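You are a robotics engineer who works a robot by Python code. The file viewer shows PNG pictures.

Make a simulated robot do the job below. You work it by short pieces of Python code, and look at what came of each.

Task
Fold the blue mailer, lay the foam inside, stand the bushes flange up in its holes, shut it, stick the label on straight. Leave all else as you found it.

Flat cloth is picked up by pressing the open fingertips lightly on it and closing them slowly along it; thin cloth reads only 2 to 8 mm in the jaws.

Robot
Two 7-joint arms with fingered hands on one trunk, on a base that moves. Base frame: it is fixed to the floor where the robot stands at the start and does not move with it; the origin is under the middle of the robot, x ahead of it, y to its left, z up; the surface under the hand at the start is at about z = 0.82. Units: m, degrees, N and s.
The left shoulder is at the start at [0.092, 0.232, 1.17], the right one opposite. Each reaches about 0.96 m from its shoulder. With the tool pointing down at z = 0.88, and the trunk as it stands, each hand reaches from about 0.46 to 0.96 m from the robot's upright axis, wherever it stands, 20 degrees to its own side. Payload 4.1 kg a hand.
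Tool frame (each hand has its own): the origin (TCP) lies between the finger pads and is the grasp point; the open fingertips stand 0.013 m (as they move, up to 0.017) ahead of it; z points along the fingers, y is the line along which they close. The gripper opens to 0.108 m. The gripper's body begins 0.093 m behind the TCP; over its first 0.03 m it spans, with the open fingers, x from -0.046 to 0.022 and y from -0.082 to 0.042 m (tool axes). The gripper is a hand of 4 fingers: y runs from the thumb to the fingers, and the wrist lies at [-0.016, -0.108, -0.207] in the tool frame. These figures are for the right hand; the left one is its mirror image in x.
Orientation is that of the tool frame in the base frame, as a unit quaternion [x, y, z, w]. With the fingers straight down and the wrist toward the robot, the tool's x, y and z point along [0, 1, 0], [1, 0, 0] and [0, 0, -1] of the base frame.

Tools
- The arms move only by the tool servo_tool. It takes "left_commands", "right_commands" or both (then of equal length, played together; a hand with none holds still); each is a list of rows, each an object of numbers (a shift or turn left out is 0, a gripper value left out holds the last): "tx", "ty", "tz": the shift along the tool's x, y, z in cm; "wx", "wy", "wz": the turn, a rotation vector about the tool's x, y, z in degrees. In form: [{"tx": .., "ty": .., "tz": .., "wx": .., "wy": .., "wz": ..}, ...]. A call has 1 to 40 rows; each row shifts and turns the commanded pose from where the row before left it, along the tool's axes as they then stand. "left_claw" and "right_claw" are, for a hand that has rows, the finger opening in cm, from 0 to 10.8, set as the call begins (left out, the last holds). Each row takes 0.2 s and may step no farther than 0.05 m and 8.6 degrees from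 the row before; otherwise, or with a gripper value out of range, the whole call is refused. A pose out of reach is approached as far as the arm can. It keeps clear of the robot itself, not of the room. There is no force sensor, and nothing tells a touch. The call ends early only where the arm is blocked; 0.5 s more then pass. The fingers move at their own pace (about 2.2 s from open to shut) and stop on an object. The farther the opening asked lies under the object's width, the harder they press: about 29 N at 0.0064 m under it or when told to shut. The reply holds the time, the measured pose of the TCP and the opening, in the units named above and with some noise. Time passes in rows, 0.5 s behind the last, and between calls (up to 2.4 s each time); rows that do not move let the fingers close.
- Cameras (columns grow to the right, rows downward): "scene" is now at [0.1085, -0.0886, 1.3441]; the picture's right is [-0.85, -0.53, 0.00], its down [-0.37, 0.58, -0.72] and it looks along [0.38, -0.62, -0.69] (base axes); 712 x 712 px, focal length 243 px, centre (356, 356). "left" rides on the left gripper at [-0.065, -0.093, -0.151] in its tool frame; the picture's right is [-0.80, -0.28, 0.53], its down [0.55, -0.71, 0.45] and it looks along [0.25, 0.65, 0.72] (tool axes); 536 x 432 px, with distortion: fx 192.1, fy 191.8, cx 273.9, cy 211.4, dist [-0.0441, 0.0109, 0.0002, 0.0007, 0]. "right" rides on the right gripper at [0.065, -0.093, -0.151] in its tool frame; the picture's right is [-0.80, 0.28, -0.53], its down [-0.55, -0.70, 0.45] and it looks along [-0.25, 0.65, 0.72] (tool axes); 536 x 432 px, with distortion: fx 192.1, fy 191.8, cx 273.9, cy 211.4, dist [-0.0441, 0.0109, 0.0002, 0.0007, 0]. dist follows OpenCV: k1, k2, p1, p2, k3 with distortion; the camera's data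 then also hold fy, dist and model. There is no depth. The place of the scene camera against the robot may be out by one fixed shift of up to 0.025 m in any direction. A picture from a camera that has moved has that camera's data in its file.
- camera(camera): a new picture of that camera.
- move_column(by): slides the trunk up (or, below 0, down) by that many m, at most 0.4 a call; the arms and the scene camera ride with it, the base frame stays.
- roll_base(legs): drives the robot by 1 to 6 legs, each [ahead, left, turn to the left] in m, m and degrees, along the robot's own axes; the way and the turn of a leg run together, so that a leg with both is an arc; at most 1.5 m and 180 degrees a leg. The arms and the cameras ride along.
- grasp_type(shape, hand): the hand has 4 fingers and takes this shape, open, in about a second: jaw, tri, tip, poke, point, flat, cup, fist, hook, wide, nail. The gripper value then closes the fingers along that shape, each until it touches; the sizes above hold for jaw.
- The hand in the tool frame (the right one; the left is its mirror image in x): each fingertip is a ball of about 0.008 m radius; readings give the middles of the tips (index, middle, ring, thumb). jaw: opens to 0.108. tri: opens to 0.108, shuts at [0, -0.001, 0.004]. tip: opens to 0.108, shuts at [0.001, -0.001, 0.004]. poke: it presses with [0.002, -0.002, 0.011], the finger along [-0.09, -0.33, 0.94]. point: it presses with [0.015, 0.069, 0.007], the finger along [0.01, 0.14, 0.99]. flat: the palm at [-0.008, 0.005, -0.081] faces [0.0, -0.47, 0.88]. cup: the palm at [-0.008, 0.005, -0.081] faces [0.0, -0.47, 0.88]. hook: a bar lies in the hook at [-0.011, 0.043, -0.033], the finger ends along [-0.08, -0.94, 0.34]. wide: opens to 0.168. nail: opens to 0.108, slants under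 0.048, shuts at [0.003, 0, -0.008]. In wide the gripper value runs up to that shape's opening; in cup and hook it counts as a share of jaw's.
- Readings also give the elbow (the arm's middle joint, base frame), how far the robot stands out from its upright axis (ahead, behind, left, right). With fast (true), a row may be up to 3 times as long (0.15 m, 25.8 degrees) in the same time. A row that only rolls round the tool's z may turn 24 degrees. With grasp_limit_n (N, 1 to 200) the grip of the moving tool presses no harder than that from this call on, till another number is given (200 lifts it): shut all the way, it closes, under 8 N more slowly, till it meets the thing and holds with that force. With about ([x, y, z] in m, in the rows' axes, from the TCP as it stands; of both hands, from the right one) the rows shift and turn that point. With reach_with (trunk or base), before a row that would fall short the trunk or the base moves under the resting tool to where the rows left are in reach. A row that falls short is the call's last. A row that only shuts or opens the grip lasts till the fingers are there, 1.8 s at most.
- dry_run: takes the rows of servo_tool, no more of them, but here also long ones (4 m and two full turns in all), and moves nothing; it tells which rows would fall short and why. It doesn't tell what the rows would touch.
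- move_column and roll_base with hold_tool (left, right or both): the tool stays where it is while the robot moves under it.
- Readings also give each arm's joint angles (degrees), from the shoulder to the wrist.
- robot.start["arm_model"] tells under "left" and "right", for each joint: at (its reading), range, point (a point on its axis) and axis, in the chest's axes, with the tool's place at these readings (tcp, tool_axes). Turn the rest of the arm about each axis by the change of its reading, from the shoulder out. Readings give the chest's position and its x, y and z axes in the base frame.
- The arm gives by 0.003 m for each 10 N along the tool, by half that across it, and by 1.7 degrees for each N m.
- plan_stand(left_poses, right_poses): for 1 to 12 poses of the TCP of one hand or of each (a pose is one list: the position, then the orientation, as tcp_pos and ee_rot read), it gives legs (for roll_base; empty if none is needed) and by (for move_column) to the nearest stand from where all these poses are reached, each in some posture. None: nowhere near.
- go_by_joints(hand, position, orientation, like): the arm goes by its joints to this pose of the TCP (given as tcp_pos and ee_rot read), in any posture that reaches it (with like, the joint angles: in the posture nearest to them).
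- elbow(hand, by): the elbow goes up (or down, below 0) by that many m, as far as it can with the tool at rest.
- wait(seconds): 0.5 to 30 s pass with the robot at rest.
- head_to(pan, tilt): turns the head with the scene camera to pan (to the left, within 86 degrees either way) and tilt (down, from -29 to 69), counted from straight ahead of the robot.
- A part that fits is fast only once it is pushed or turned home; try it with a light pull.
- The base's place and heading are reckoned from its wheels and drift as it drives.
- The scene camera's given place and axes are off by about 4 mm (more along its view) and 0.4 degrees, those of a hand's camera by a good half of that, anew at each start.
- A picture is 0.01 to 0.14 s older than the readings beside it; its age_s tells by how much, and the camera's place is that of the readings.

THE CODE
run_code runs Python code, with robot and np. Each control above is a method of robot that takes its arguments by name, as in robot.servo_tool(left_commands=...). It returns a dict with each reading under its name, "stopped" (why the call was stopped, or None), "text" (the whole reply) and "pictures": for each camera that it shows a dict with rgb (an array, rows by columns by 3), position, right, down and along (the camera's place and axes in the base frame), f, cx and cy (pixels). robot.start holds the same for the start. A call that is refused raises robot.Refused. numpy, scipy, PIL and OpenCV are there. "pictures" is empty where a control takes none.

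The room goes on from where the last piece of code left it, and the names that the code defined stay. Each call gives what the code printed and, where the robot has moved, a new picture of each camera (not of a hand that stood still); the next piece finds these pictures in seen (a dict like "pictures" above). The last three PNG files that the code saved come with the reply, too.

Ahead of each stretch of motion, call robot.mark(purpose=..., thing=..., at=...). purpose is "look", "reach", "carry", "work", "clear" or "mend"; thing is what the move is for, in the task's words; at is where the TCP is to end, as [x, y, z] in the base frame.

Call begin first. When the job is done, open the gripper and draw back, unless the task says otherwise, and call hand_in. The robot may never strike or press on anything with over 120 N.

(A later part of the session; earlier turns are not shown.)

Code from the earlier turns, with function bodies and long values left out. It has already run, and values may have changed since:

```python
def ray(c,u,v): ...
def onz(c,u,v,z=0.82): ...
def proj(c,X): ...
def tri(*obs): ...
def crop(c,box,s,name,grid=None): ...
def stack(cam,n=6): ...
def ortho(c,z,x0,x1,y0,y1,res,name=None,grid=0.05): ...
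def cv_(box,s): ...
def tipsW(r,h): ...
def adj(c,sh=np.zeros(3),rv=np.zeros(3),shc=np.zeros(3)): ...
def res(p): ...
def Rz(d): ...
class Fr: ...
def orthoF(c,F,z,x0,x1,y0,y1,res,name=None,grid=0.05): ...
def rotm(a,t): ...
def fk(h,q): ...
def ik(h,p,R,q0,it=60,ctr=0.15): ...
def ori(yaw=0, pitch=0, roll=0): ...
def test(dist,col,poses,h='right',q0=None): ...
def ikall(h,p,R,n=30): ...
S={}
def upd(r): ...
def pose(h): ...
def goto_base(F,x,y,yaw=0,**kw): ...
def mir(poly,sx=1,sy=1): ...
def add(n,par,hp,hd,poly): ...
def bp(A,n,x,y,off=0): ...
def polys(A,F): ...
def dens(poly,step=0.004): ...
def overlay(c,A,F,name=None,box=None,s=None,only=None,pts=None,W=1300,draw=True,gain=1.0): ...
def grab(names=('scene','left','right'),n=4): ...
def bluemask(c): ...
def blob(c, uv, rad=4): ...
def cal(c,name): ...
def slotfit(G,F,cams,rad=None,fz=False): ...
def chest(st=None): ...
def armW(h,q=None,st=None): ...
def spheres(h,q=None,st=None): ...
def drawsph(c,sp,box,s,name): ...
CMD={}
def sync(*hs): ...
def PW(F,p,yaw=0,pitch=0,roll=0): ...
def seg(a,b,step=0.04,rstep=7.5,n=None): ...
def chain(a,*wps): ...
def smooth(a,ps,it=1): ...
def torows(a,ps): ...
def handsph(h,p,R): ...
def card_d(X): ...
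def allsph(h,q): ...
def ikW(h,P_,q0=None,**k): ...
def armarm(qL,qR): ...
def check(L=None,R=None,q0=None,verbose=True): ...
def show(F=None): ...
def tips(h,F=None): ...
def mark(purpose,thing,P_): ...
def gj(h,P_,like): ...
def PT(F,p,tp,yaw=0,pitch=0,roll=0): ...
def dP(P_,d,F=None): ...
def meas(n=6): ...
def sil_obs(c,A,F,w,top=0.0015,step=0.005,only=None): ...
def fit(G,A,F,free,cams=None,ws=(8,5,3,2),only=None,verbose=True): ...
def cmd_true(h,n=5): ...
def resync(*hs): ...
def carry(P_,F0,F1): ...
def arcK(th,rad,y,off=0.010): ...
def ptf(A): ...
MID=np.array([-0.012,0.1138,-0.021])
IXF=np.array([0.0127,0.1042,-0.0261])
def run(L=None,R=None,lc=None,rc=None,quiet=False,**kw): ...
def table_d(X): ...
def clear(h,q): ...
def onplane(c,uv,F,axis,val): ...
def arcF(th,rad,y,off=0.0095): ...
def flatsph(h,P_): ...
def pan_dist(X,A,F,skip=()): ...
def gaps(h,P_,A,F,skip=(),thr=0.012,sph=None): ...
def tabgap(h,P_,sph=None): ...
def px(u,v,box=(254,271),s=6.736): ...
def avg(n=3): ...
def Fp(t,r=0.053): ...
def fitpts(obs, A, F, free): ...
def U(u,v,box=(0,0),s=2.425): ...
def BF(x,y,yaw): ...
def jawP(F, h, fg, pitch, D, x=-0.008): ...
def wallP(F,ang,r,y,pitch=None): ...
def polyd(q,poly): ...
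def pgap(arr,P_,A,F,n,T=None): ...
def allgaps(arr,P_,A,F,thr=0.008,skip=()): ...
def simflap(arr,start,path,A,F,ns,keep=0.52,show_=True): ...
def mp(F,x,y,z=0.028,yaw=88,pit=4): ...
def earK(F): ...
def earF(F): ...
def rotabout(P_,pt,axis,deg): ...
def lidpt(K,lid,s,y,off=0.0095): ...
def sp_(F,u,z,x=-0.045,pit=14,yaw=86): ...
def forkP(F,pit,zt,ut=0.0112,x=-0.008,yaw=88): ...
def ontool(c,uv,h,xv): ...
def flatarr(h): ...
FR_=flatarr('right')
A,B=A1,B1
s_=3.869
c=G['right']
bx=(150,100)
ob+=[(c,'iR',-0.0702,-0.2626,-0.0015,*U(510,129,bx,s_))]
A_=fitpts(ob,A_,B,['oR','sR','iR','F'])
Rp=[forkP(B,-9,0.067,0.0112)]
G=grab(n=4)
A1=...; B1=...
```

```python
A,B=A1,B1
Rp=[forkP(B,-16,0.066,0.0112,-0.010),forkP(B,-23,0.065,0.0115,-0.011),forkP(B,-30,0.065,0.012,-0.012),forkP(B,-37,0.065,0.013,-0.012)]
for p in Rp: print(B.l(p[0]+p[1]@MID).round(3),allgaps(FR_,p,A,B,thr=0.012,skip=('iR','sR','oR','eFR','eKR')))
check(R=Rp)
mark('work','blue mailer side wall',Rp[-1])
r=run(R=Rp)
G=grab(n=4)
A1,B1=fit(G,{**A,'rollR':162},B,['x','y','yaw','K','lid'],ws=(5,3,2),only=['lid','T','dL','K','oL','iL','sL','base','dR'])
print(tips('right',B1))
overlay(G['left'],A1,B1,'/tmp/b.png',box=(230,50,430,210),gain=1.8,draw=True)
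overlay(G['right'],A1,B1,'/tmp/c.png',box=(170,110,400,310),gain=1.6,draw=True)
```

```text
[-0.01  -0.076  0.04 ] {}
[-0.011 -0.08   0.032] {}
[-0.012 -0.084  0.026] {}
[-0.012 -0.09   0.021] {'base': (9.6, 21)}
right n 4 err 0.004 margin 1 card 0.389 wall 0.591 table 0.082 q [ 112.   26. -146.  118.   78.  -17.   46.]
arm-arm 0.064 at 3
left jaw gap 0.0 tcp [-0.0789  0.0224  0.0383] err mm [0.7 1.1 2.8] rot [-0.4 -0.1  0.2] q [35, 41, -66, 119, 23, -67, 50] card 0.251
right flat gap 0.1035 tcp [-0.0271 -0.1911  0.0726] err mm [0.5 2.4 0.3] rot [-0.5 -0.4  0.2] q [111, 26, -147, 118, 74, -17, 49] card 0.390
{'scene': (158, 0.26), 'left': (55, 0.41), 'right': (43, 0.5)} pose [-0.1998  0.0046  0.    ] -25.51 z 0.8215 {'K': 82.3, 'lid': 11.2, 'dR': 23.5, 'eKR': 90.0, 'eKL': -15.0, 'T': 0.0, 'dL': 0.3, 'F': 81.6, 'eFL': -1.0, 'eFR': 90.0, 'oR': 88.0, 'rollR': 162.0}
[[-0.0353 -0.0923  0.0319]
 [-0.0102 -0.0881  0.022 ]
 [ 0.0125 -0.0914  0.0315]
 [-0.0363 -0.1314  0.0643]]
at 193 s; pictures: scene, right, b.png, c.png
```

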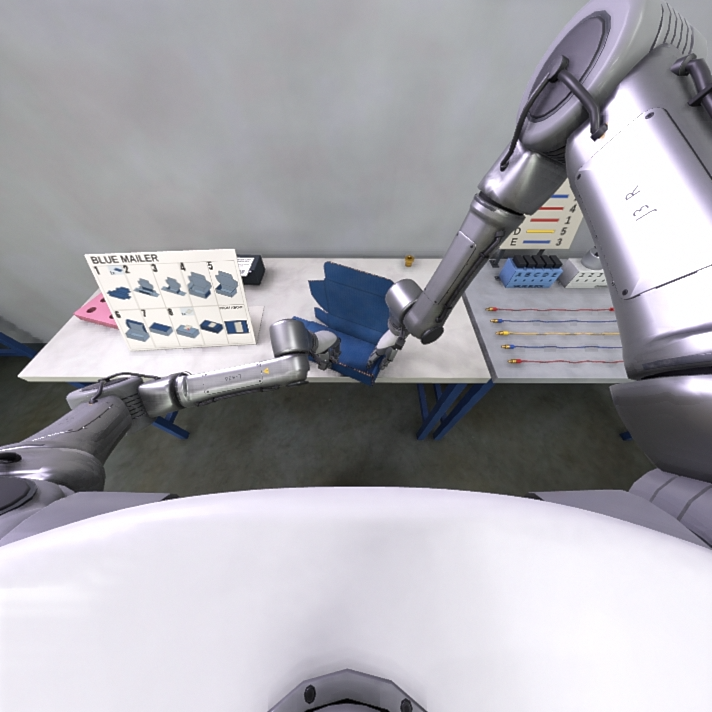

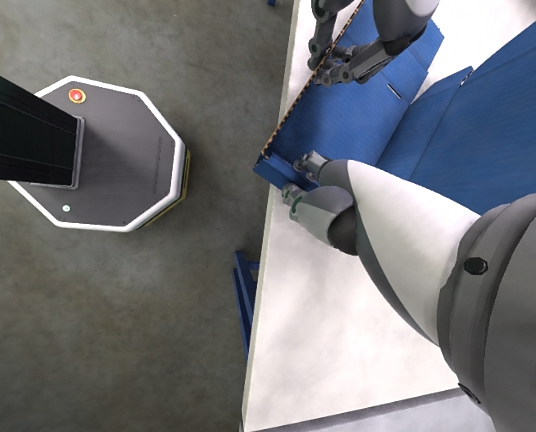

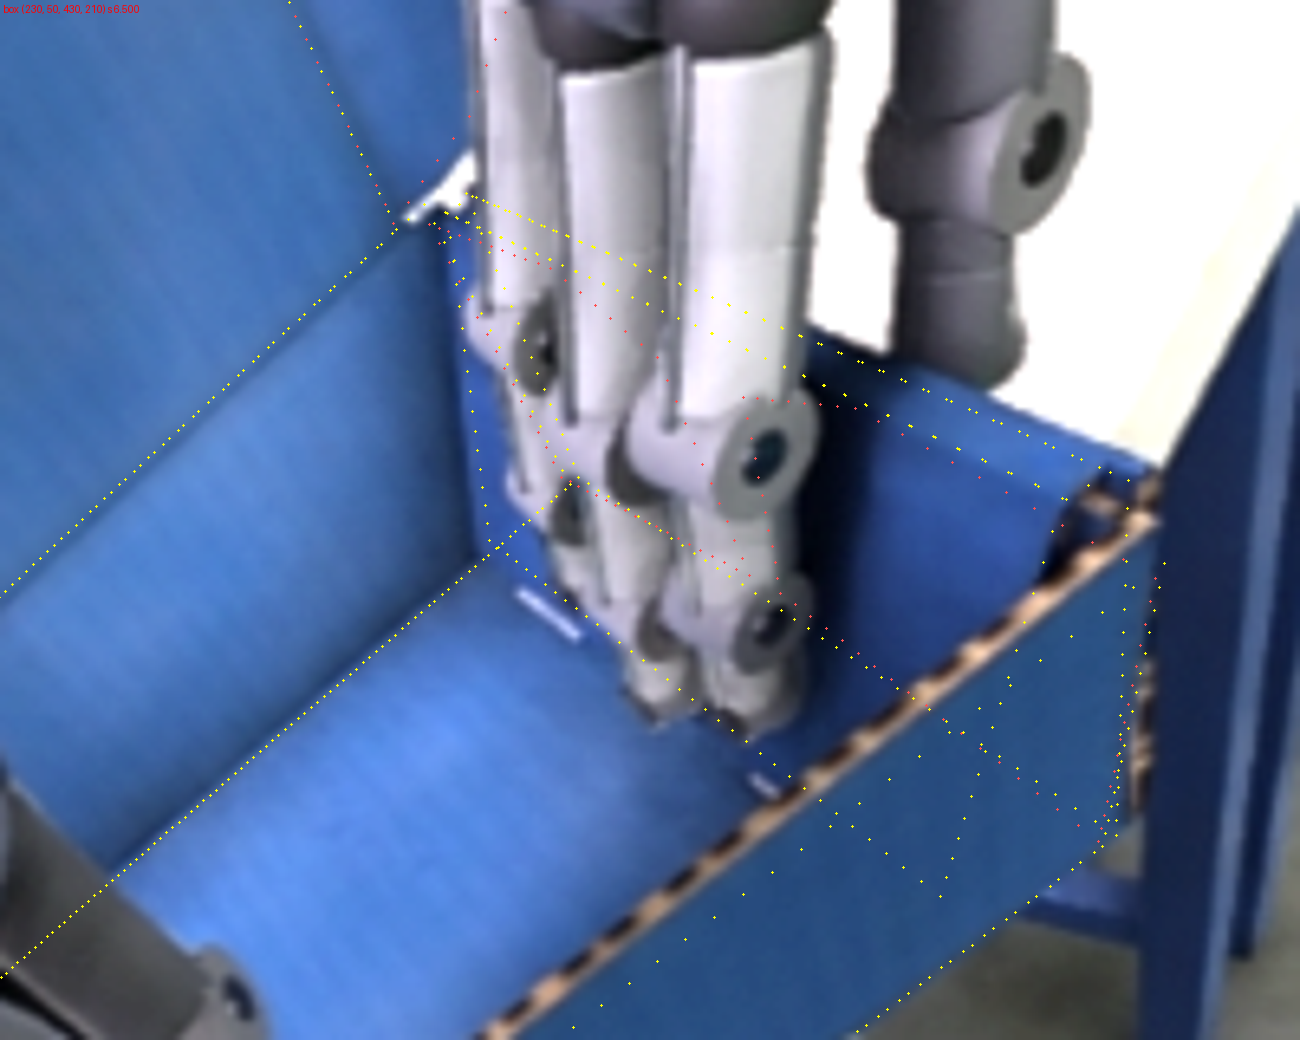

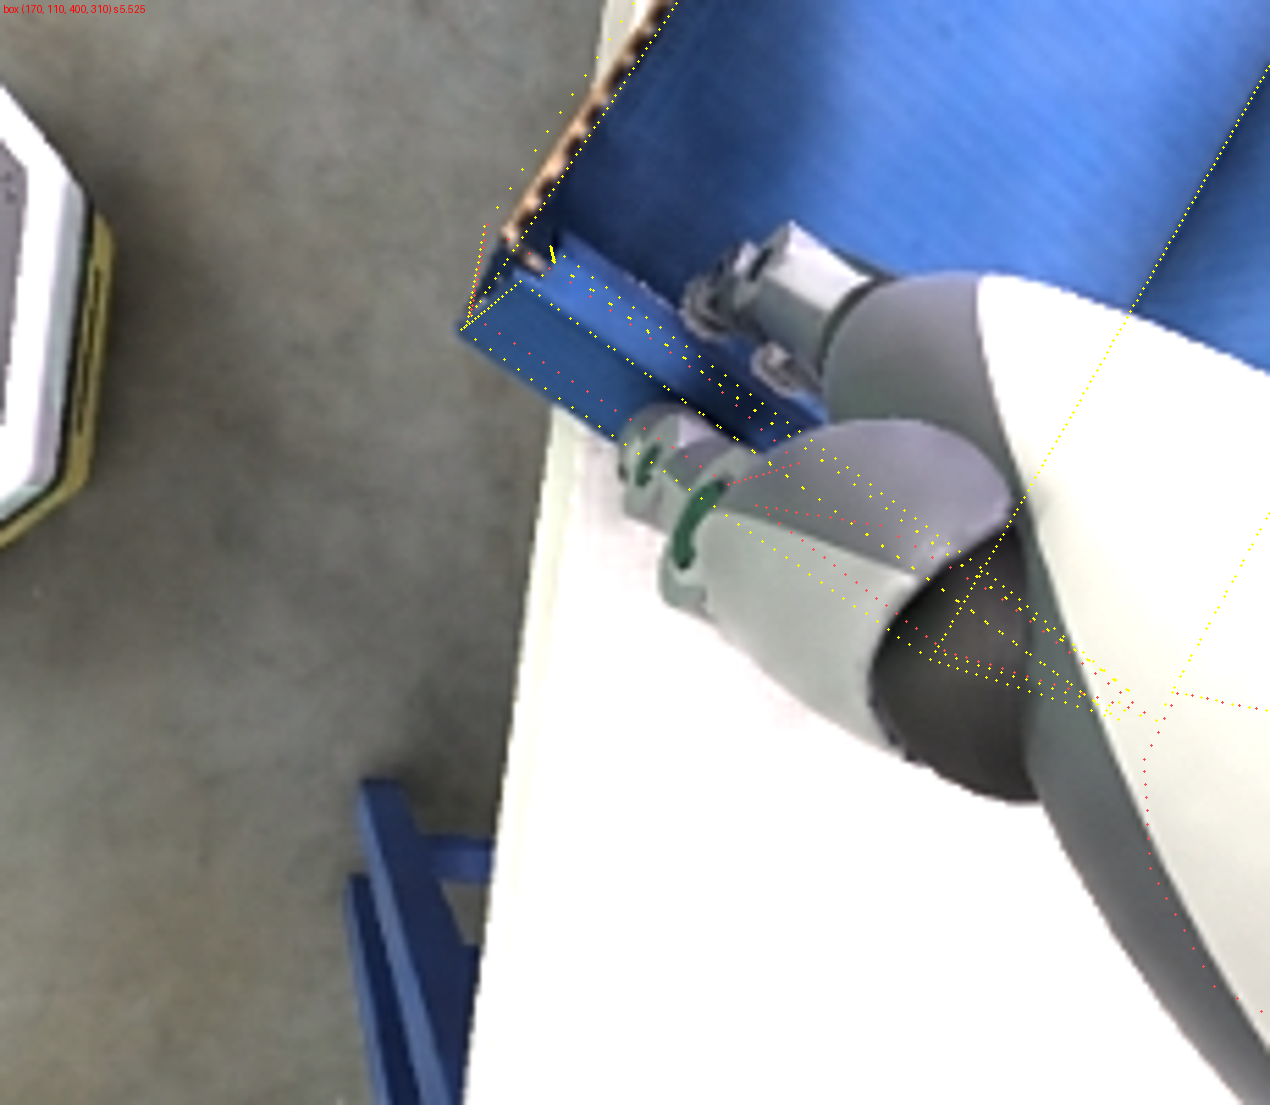

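```python
A,B={**A1,'K':85.5,'lid':7},B1
Rp=[forkP(B,-43,0.066,0.0145,-0.012),forkP(B,-48,0.0675,0.016,-0.012),forkP(B,-52,0.069,0.017,-0.012)]
for p in Rp: print(B.l(p[0]+p[1]@MID).round(4),B.l(p[0]+p[1]@IXF).round(4),allgaps(FR_,p,A,B,thr=0.012,skip=('iR','sR','oR','eFR','eKR')))
check(R=Rp)
mark('work','blue mailer side wall',Rp[-1])
r=run(R=Rp)
G=grab(n=4)
A1,B1=fit(G,{**A,'rollR':180},B,['x','y','yaw','K','lid'],ws=(5,3,2),only=['lid','T','dL','K','oL','iL','sL','base','dR'])
print(tips('right',B1))
overlay(G['left'],A1,B1,'/tmp/b.png',box=(260,50,430,210),gain=1.8,draw=False,pts=B1.w(np.array([[x,-0.113,0.003] for x in(0.053,0.027,-0.027,-0.053)])))
overlay(G['right'],A1,B1,'/tmp/c.png',box=(170,110,400,310),gain=1.6,draw=True)
```

```text
[-0.012  -0.0968  0.0173] [-0.0368 -0.0995  0.0276] {'base': (6.3, 21)}
[-0.012  -0.1027  0.0157] [-0.0368 -0.1045  0.0262] {'base': (4.7, 21)}
[-0.012  -0.1074  0.0149] [-0.0368 -0.1085  0.0256] {'base': (3.9, 21)}
right n 3 err 0.000 margin 3 card 0.382 wall 0.564 table 0.077 q [ 108.   24. -133.  110.  106.  -42.   23.]
arm-arm 0.057 at 2
left jaw gap 0.0 tcp [-0.0794  0.0201  0.0377] err mm [-0.7 -0.2  2.2] rot [-0.4 -0.3  0.3] q [35, 41, -66, 119, 22, -67, 50] card 0.251
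right flat gap 0.0 tcp [-0.0285 -0.1867  0.0922] err mm [-1.5  6.8  0.5] rot [-1.4 -1.  -0.2] q [110, 22, -135, 110, 106, -39, 24] card 0.378
{'scene': (164, 0.25), 'left': (48, 1.05), 'right': (45, 0.3)} pose [-0.2012  0.0028  0.    ] -26.82 z 0.8215 {'K': 80.4, 'lid': 14.2, 'dR': 23.5, 'eKR': 90.0, 'eKL': -15.0, 'T': 0.0, 'dL': 0.3, 'F': 81.6, 'eFL': -1.0, 'eFR': 90.0, 'oR': 88.0, 'rollR': 180.0}
[[-0.0375 -0.0936  0.028 ]
 [-0.0115 -0.0903  0.0166]
 [ 0.0107 -0.0938  0.0265]
 [-0.0376 -0.1308  0.0698]]
at 194 s; pictures: scene, right, b.png, c.png
```

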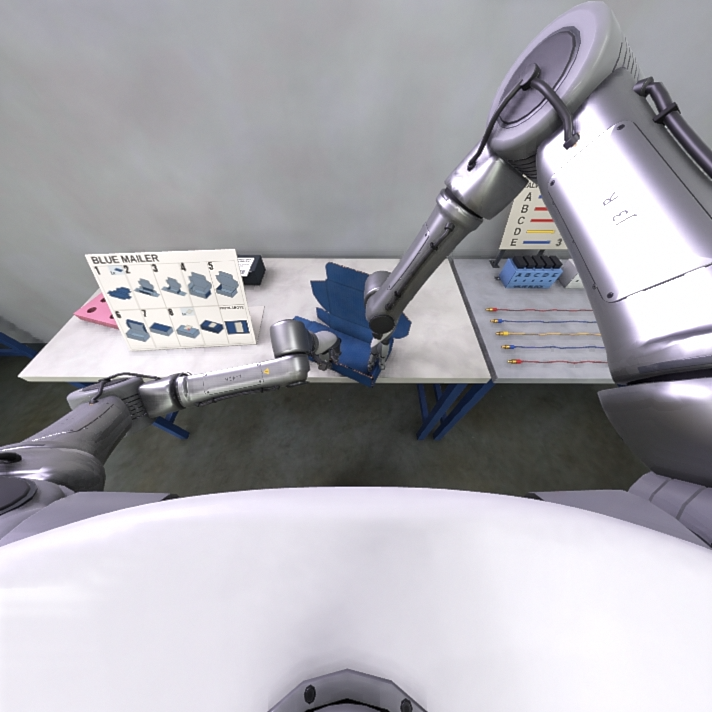

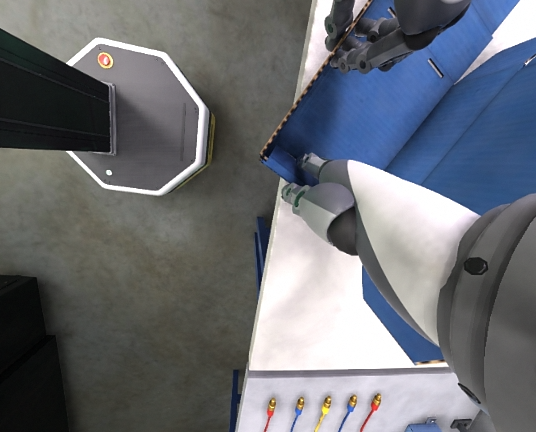

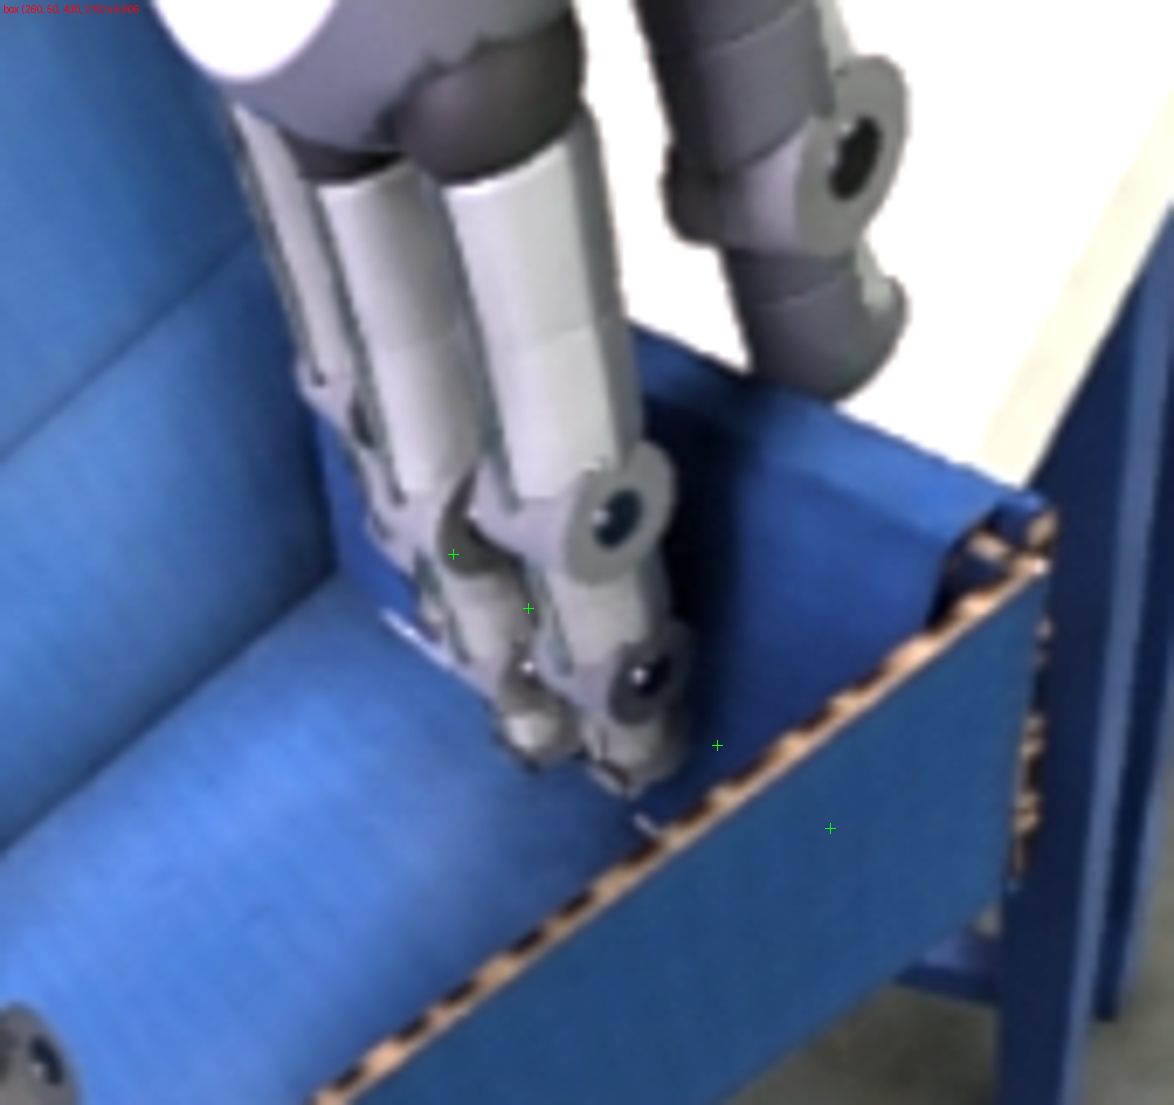

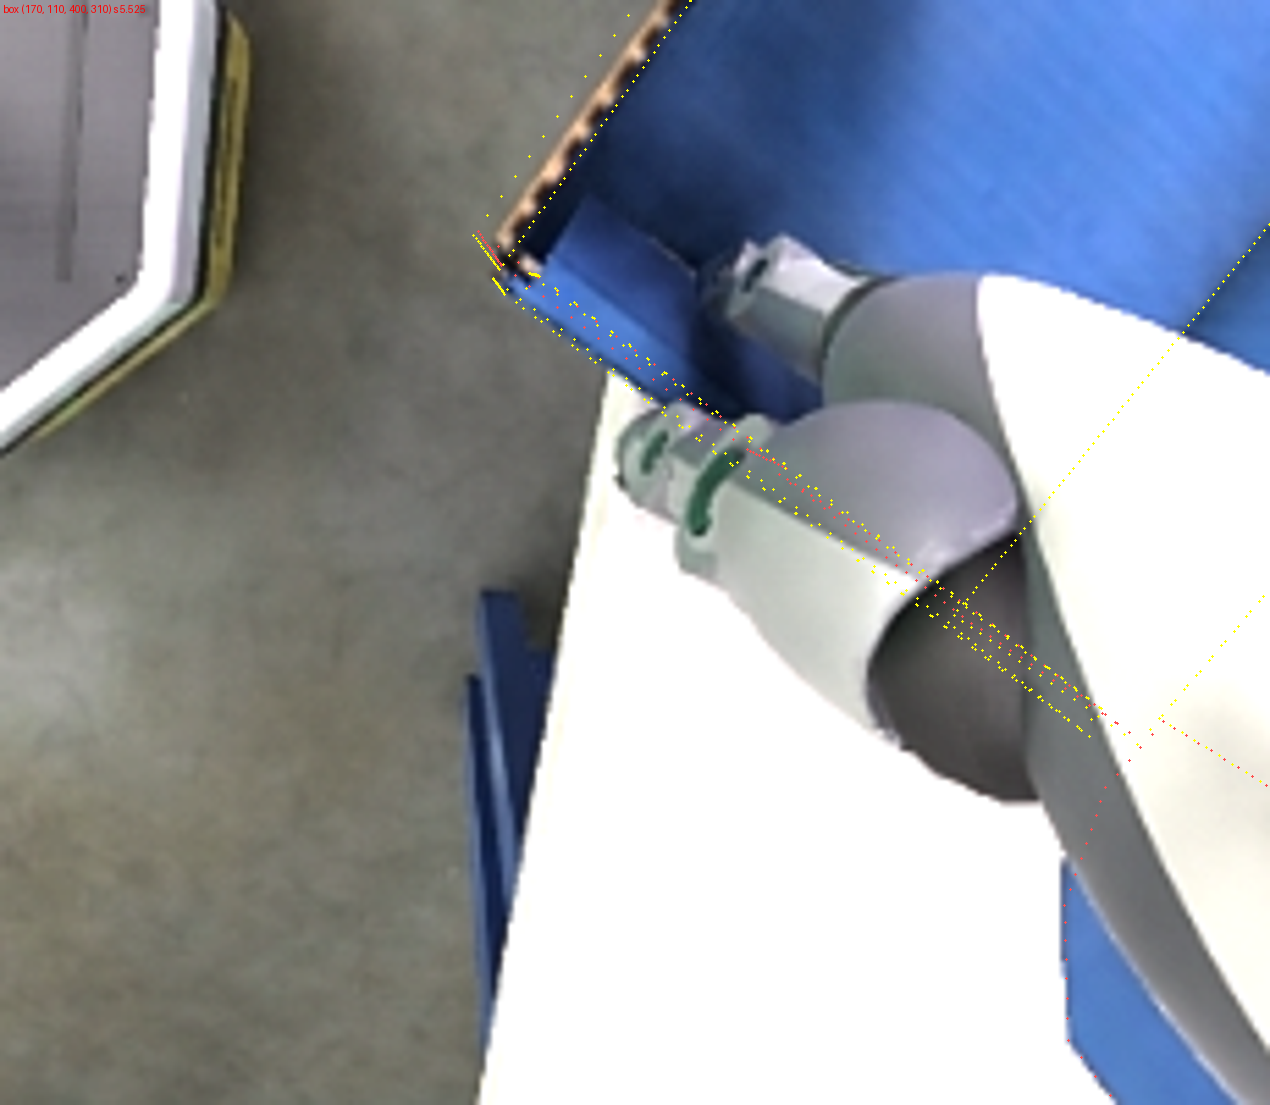

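```python
Rp=[dP(CMD['right'],[0,-0.001,0.003]),dP(CMD['right'],[0,-0.002,0.006])]
mark('work','blue mailer side wall',Rp[-1])
r=run(R=Rp)
G=grab(n=4)
A1,B1=fit(G,{**A,'rollR':180},B1,['x','y','yaw','K','lid'],ws=(5,3,2),only=['lid','T','dL','K','oL','iL','sL','base','dR'])
print(tips('right',B1),S['right_fingertips'])
overlay(G['left'],A1,B1,'/tmp/b.png',box=(260,50,430,210),gain=1.8,draw=False,pts=B1.w(np.array([[x,-0.113,0.003] for x in(0.053,0.027,-0.027,-0.053)])))
overlay(G['right'],A1,B1,'/tmp/c.png',box=(230,120,350,220),gain=1.8,draw=False)
```

```text
left jaw gap 0.0 tcp [-0.0777  0.0179  0.0383] err mm [ 1.1 -2.4  2.8] rot [-0.3 -0.   0.1] q [35, 40, -66, 119, 22, -67, 50] card 0.253
right flat gap 0.1039 tcp [-0.0298 -0.189   0.0975] err mm [-2.8  6.5 -0.2] rot [-0.9 -0.9 -0.7] q [108, 24, -132, 111, 104, -42, 24] card 0.381
{'scene': (170, 0.25), 'left': (54, 0.62), 'right': (59, 0.46)} pose [-0.2049 -0.0035  0.    ] -29.51 z 0.8215 {'K': 84.1, 'lid': 9.3, 'dR': 23.5, 'eKR': 90.0, 'eKL': -15.0, 'T': 0.0, 'dL': 0.3, 'F': 81.6, 'eFL': -1.0, 'eFR': 90.0, 'oR': 88.0, 'rollR': 180.0}
[[-0.0337 -0.0962  0.033 ]
 [-0.0101 -0.0916  0.0205]
 [ 0.0143 -0.096   0.0319]
 [-0.0343 -0.1254  0.075 ]] [[0.0129, 0.104, -0.0263], [-0.0109, 0.1159, -0.021], [-0.0351, 0.1034, -0.0237], [0.015, 0.053, -0.03]]
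at 195 s; pictures: scene, right, b.png, c.png
```

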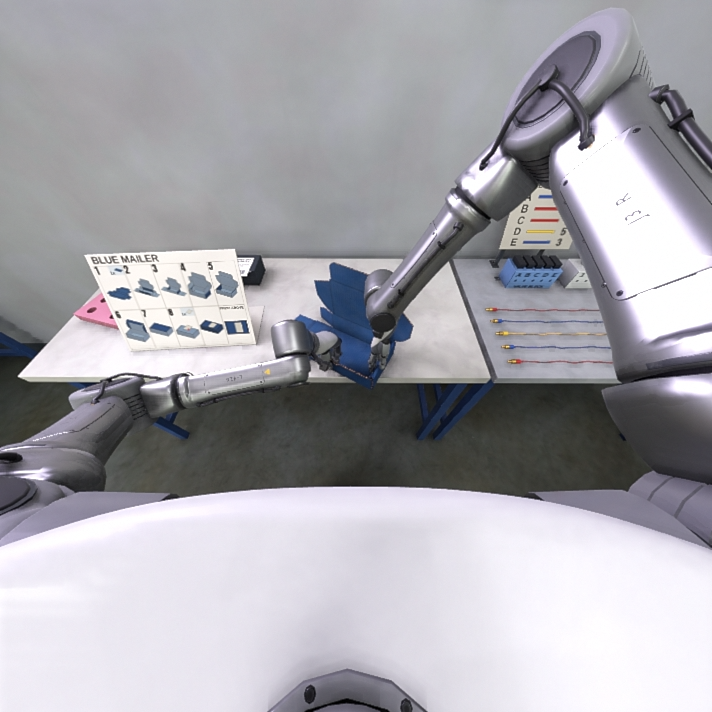

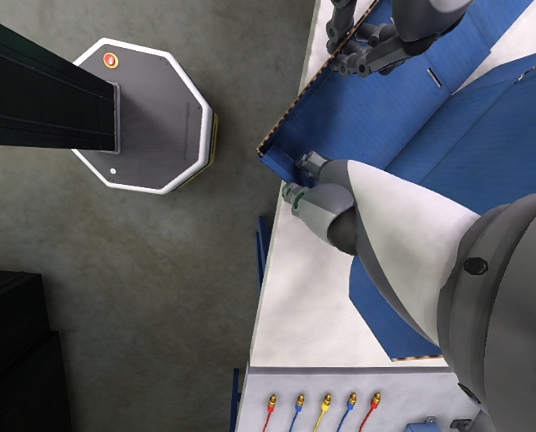

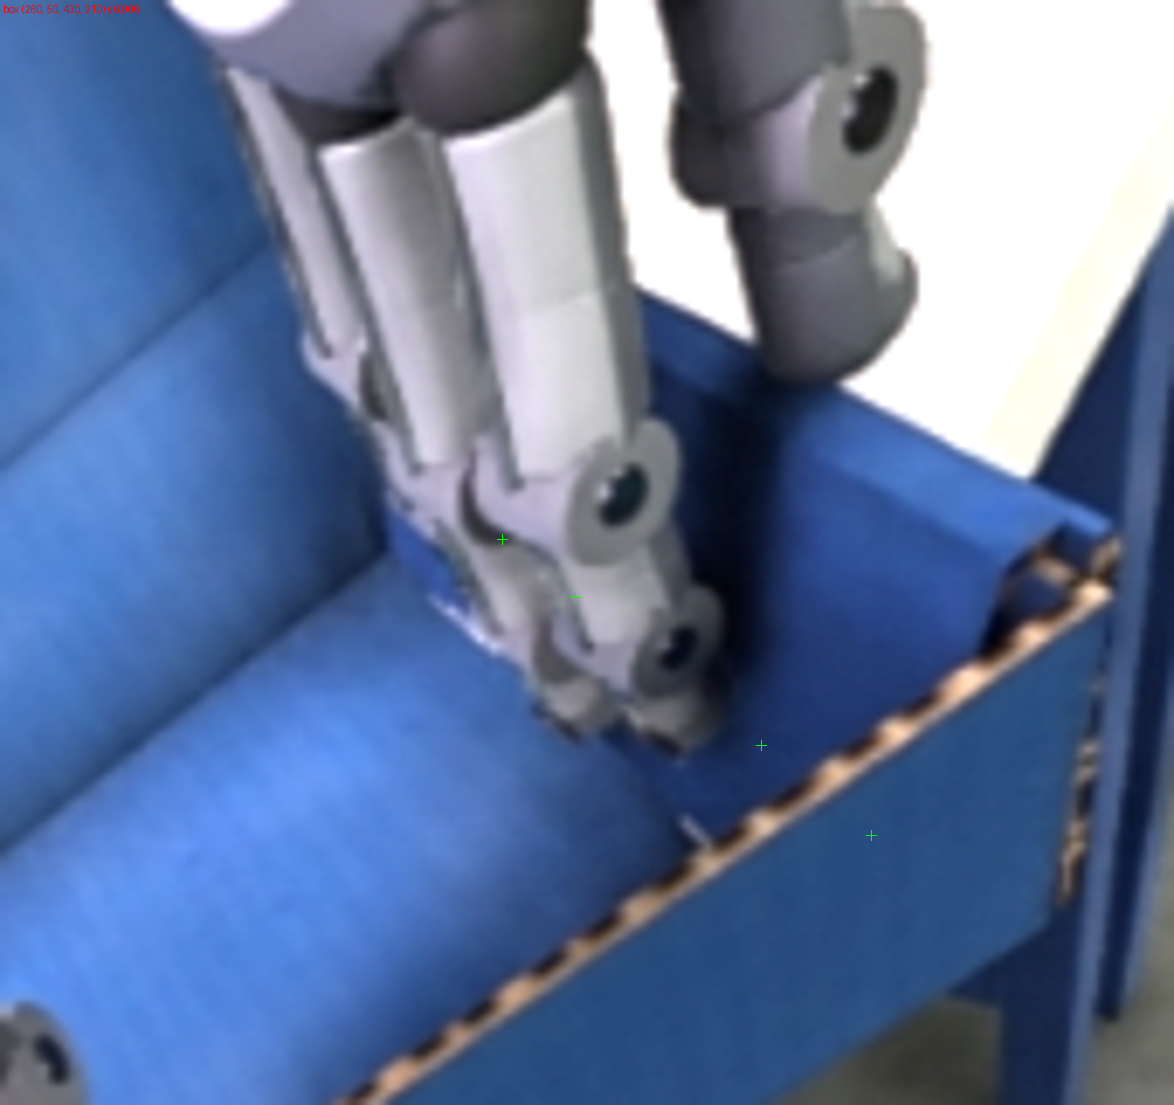

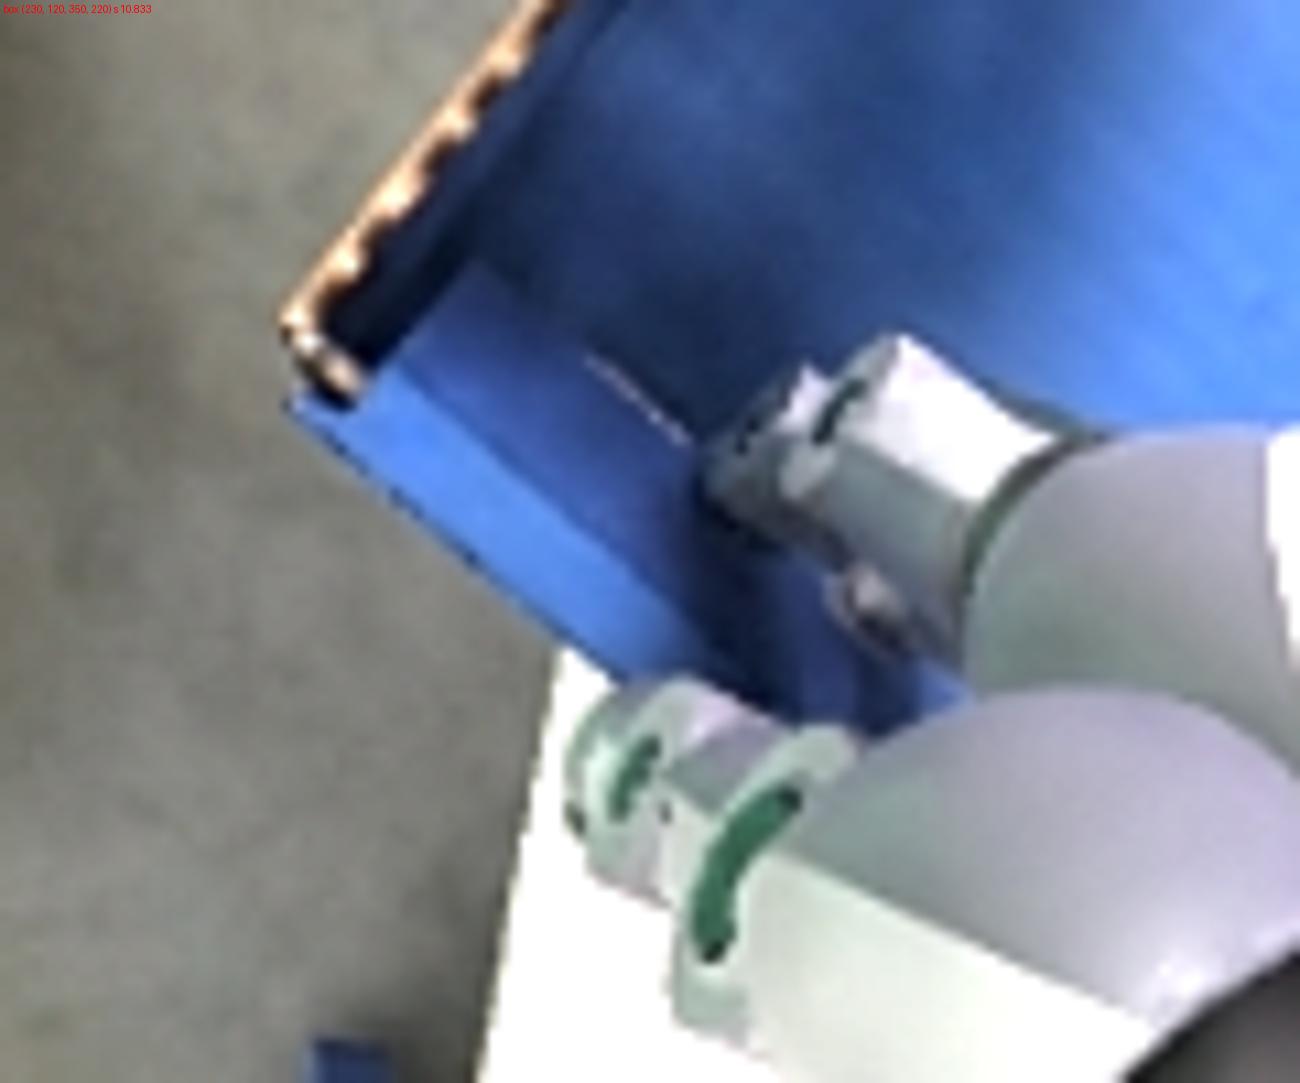

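```python
A,B={**A1,'K':85.5,'lid':7,'rollR':165},B1
print('cmd off',(B.R.T@(cmd_true('right')-CMD['right'][0])*1000).round(1))
resync('right')
end=forkP(B,-33,0.074,0.0125,-0.010,90)
Rp=seg(CMD['right'],end,0.012,6.5)
check(R=Rp)
mark('mend','blue mailer side wall',Rp[-1])
r=run(R=Rp)
G=grab(n=4)
A1,B1=fit(G,A,B,['x','y','yaw','K','lid'],ws=(8,5,3,2),only=['lid','T','dL','K','oL','iL','sL','base','dR'])
print(tips('right',B1))
overlay(G['left'],A1,B1,'/tmp/b.png',box=(260,50,430,210),gain=1.8,draw=False,pts=B1.w(np.array([[x,-0.113,0.003] for x in(0.053,0.027,-0.027,-0.053)])))
```

```text
cmd off [ 2.  -0.7 -1.4]
right n 3 err 0.000 margin 13 card 0.393 wall 0.581 table 0.086 q [  99.   41. -131.  123.   66.  -35.   47.]
arm-arm 0.064 at 0
left jaw gap 0.0 tcp [-0.0787  0.0231  0.0371] err mm [ 0.9 -1.2  1.6] rot [-0.2  0.1  0. ] q [35, 41, -66, 119, 22, -67, 50] card 0.251
right flat gap 0.1039 tcp [-0.0244 -0.1905  0.0785] err mm [-2.4  2.4  1.4] rot [ 0.7 -0.1  1.1] q [99, 41, -129, 123, 67, -37, 48] card 0.400
{'scene': (144, 0.24), 'left': (39, 0.9), 'right': (49, 0.44)} pose [-0.2066 -0.0029  0.    ] -30.44 z 0.8215 {'K': 84.9, 'lid': 8.1, 'dR': 23.5, 'eKR': 90.0, 'eKL': -15.0, 'T': 0.0, 'dL': 0.3, 'F': 81.6, 'eFL': -1.0, 'eFR': 90.0, 'oR': 88.0, 'rollR': 165.0}
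[[-0.0314 -0.0924  0.0416]
 [-0.0065 -0.087   0.0315]
 [ 0.017  -0.0895  0.0415]
 [-0.0344 -0.1261  0.0744]]
at 196 s; pictures: scene, right, b.png
```

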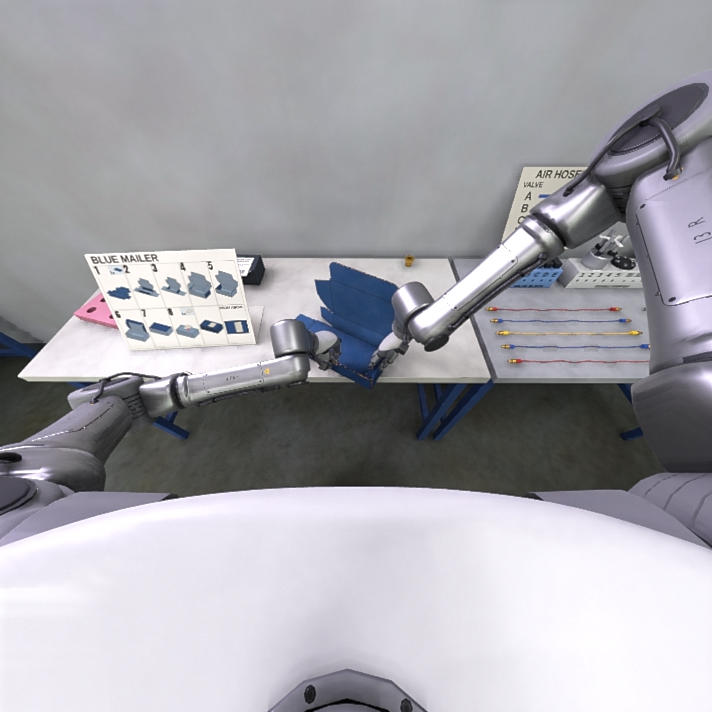

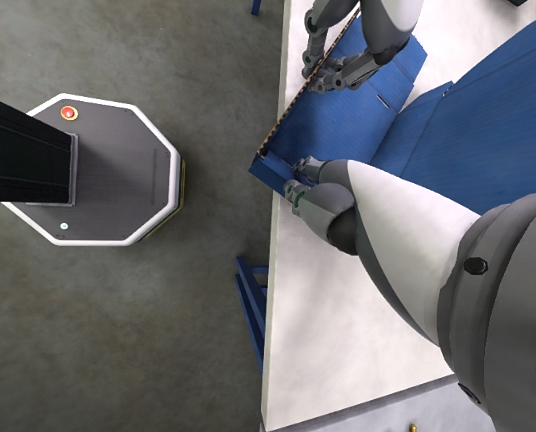

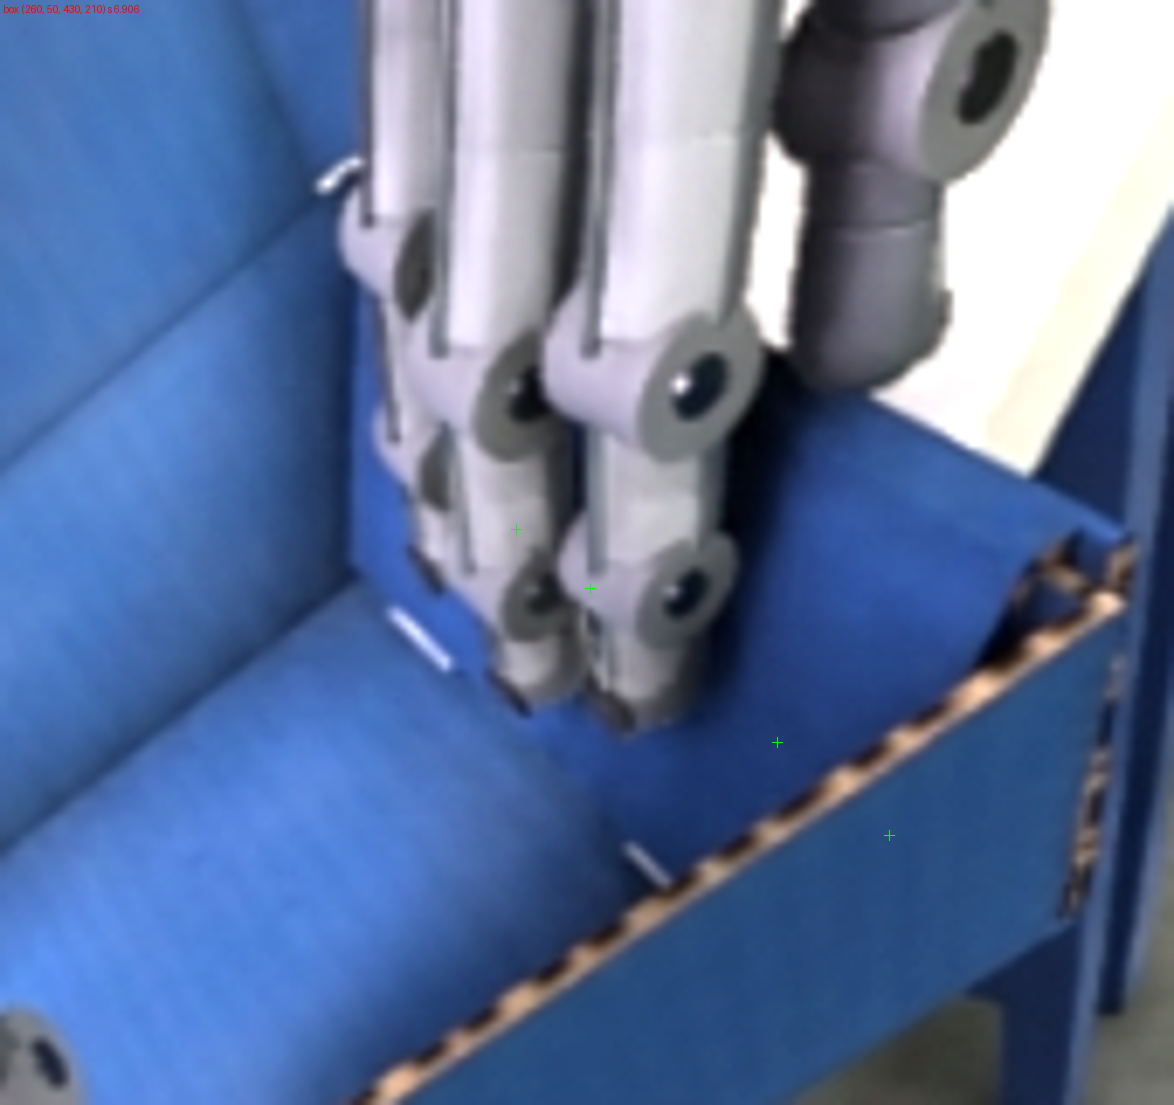

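```python
A,B=A1,B1
def sideP(F,u,z,pit,x=-0.012,h='right',yaw=90):
    sy=-1 if h=='right' else 1
    return PW(F,[x,sy*(0.1197+u),z],-sy*yaw,pit)
w1=forkP(B,-22,0.085,0.0125,-0.010,90);w2=forkP(B,-8,0.112,0.018,-0.012,90);w3=sideP(B,0.085,0.112,14,-0.022);w4=sideP(B,0.095,0.10,32,-0.022)
Rp=chain(CMD['right'],(w1,0.02),w2,w3,w4)
for p in Rp: print((B.l(p[0]+p[1]@MID)+[0,0.1197,0]).round(3),end=' ')
check(R=Rp)
mark('mend','blue mailer side wall',Rp[-1])
r=run(R=Rp)
r=upd(robot.grasp_type(shape='jaw',hand='right'));resync('right')
G=grab(n=4)
A1,B1=fit(G,{**A,'oR':50,'rollR':85,'eKR':78,'eFR':76},B,['x','y','yaw','K','lid'],ws=(8,5,3,2),only=['lid','T','dL','K','oL','iL','sL','base','dR'])
overlay(G['left'],A1,B1,'/tmp/b.png',box=(200,0,536,250),gain=1.4)
overlay(G['right'],A1,B1,'/tmp/c.png',box=(100,100,436,400),gain=1.4)
```

```text
[-0.008  0.038  0.043] [-0.01   0.041  0.053] [-0.011  0.042  0.074] [-0.012  0.041  0.094] [-0.011  0.036  0.116] [-0.011  0.029  0.138] [-0.01  0.02  0.16] [-0.01   0.011  0.167] [-0.01   0.001  0.173] [-0.01  -0.01   0.178] right n 10 err 0.000 margin 12 card 0.409 wall 0.605 table 0.099 q [ 13.  67. -58. 120. -15.   2.  60.]
arm-arm 0.079 at 0
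left jaw gap 0.0 tcp [-0.0772  0.0221  0.037 ] err mm [ 1.  -1.3  1.5] rot [-0.1  0.2 -0.1] q [35, 41, -66, 119, 23, -67, 50] card 0.253
right flat gap 0.1039 tcp [-0.0262 -0.2143  0.102 ] err mm [-4.2  0.4  2. ] rot [ 1.4 -0.7  0.6] q [14, 68, -59, 121, -20, 0, 66] card 0.507
{'scene': (180, 0.17), 'left': (57, 0.59), 'right': (90, 0.88)} pose [-0.2063 -0.0009  0.    ] -30.29 z 0.8215 {'K': 79.5, 'lid': 13.5, 'dR': 23.5, 'eKR': 78.0, 'eKL': -15.0, 'T': 0.0, 'dL': 0.3, 'F': 81.6, 'eFL': -1.0, 'eFR': 76.0, 'oR': 50.0, 'rollR': 85.0}
at 199 s; pictures: scene, right, b.png, c.png
```

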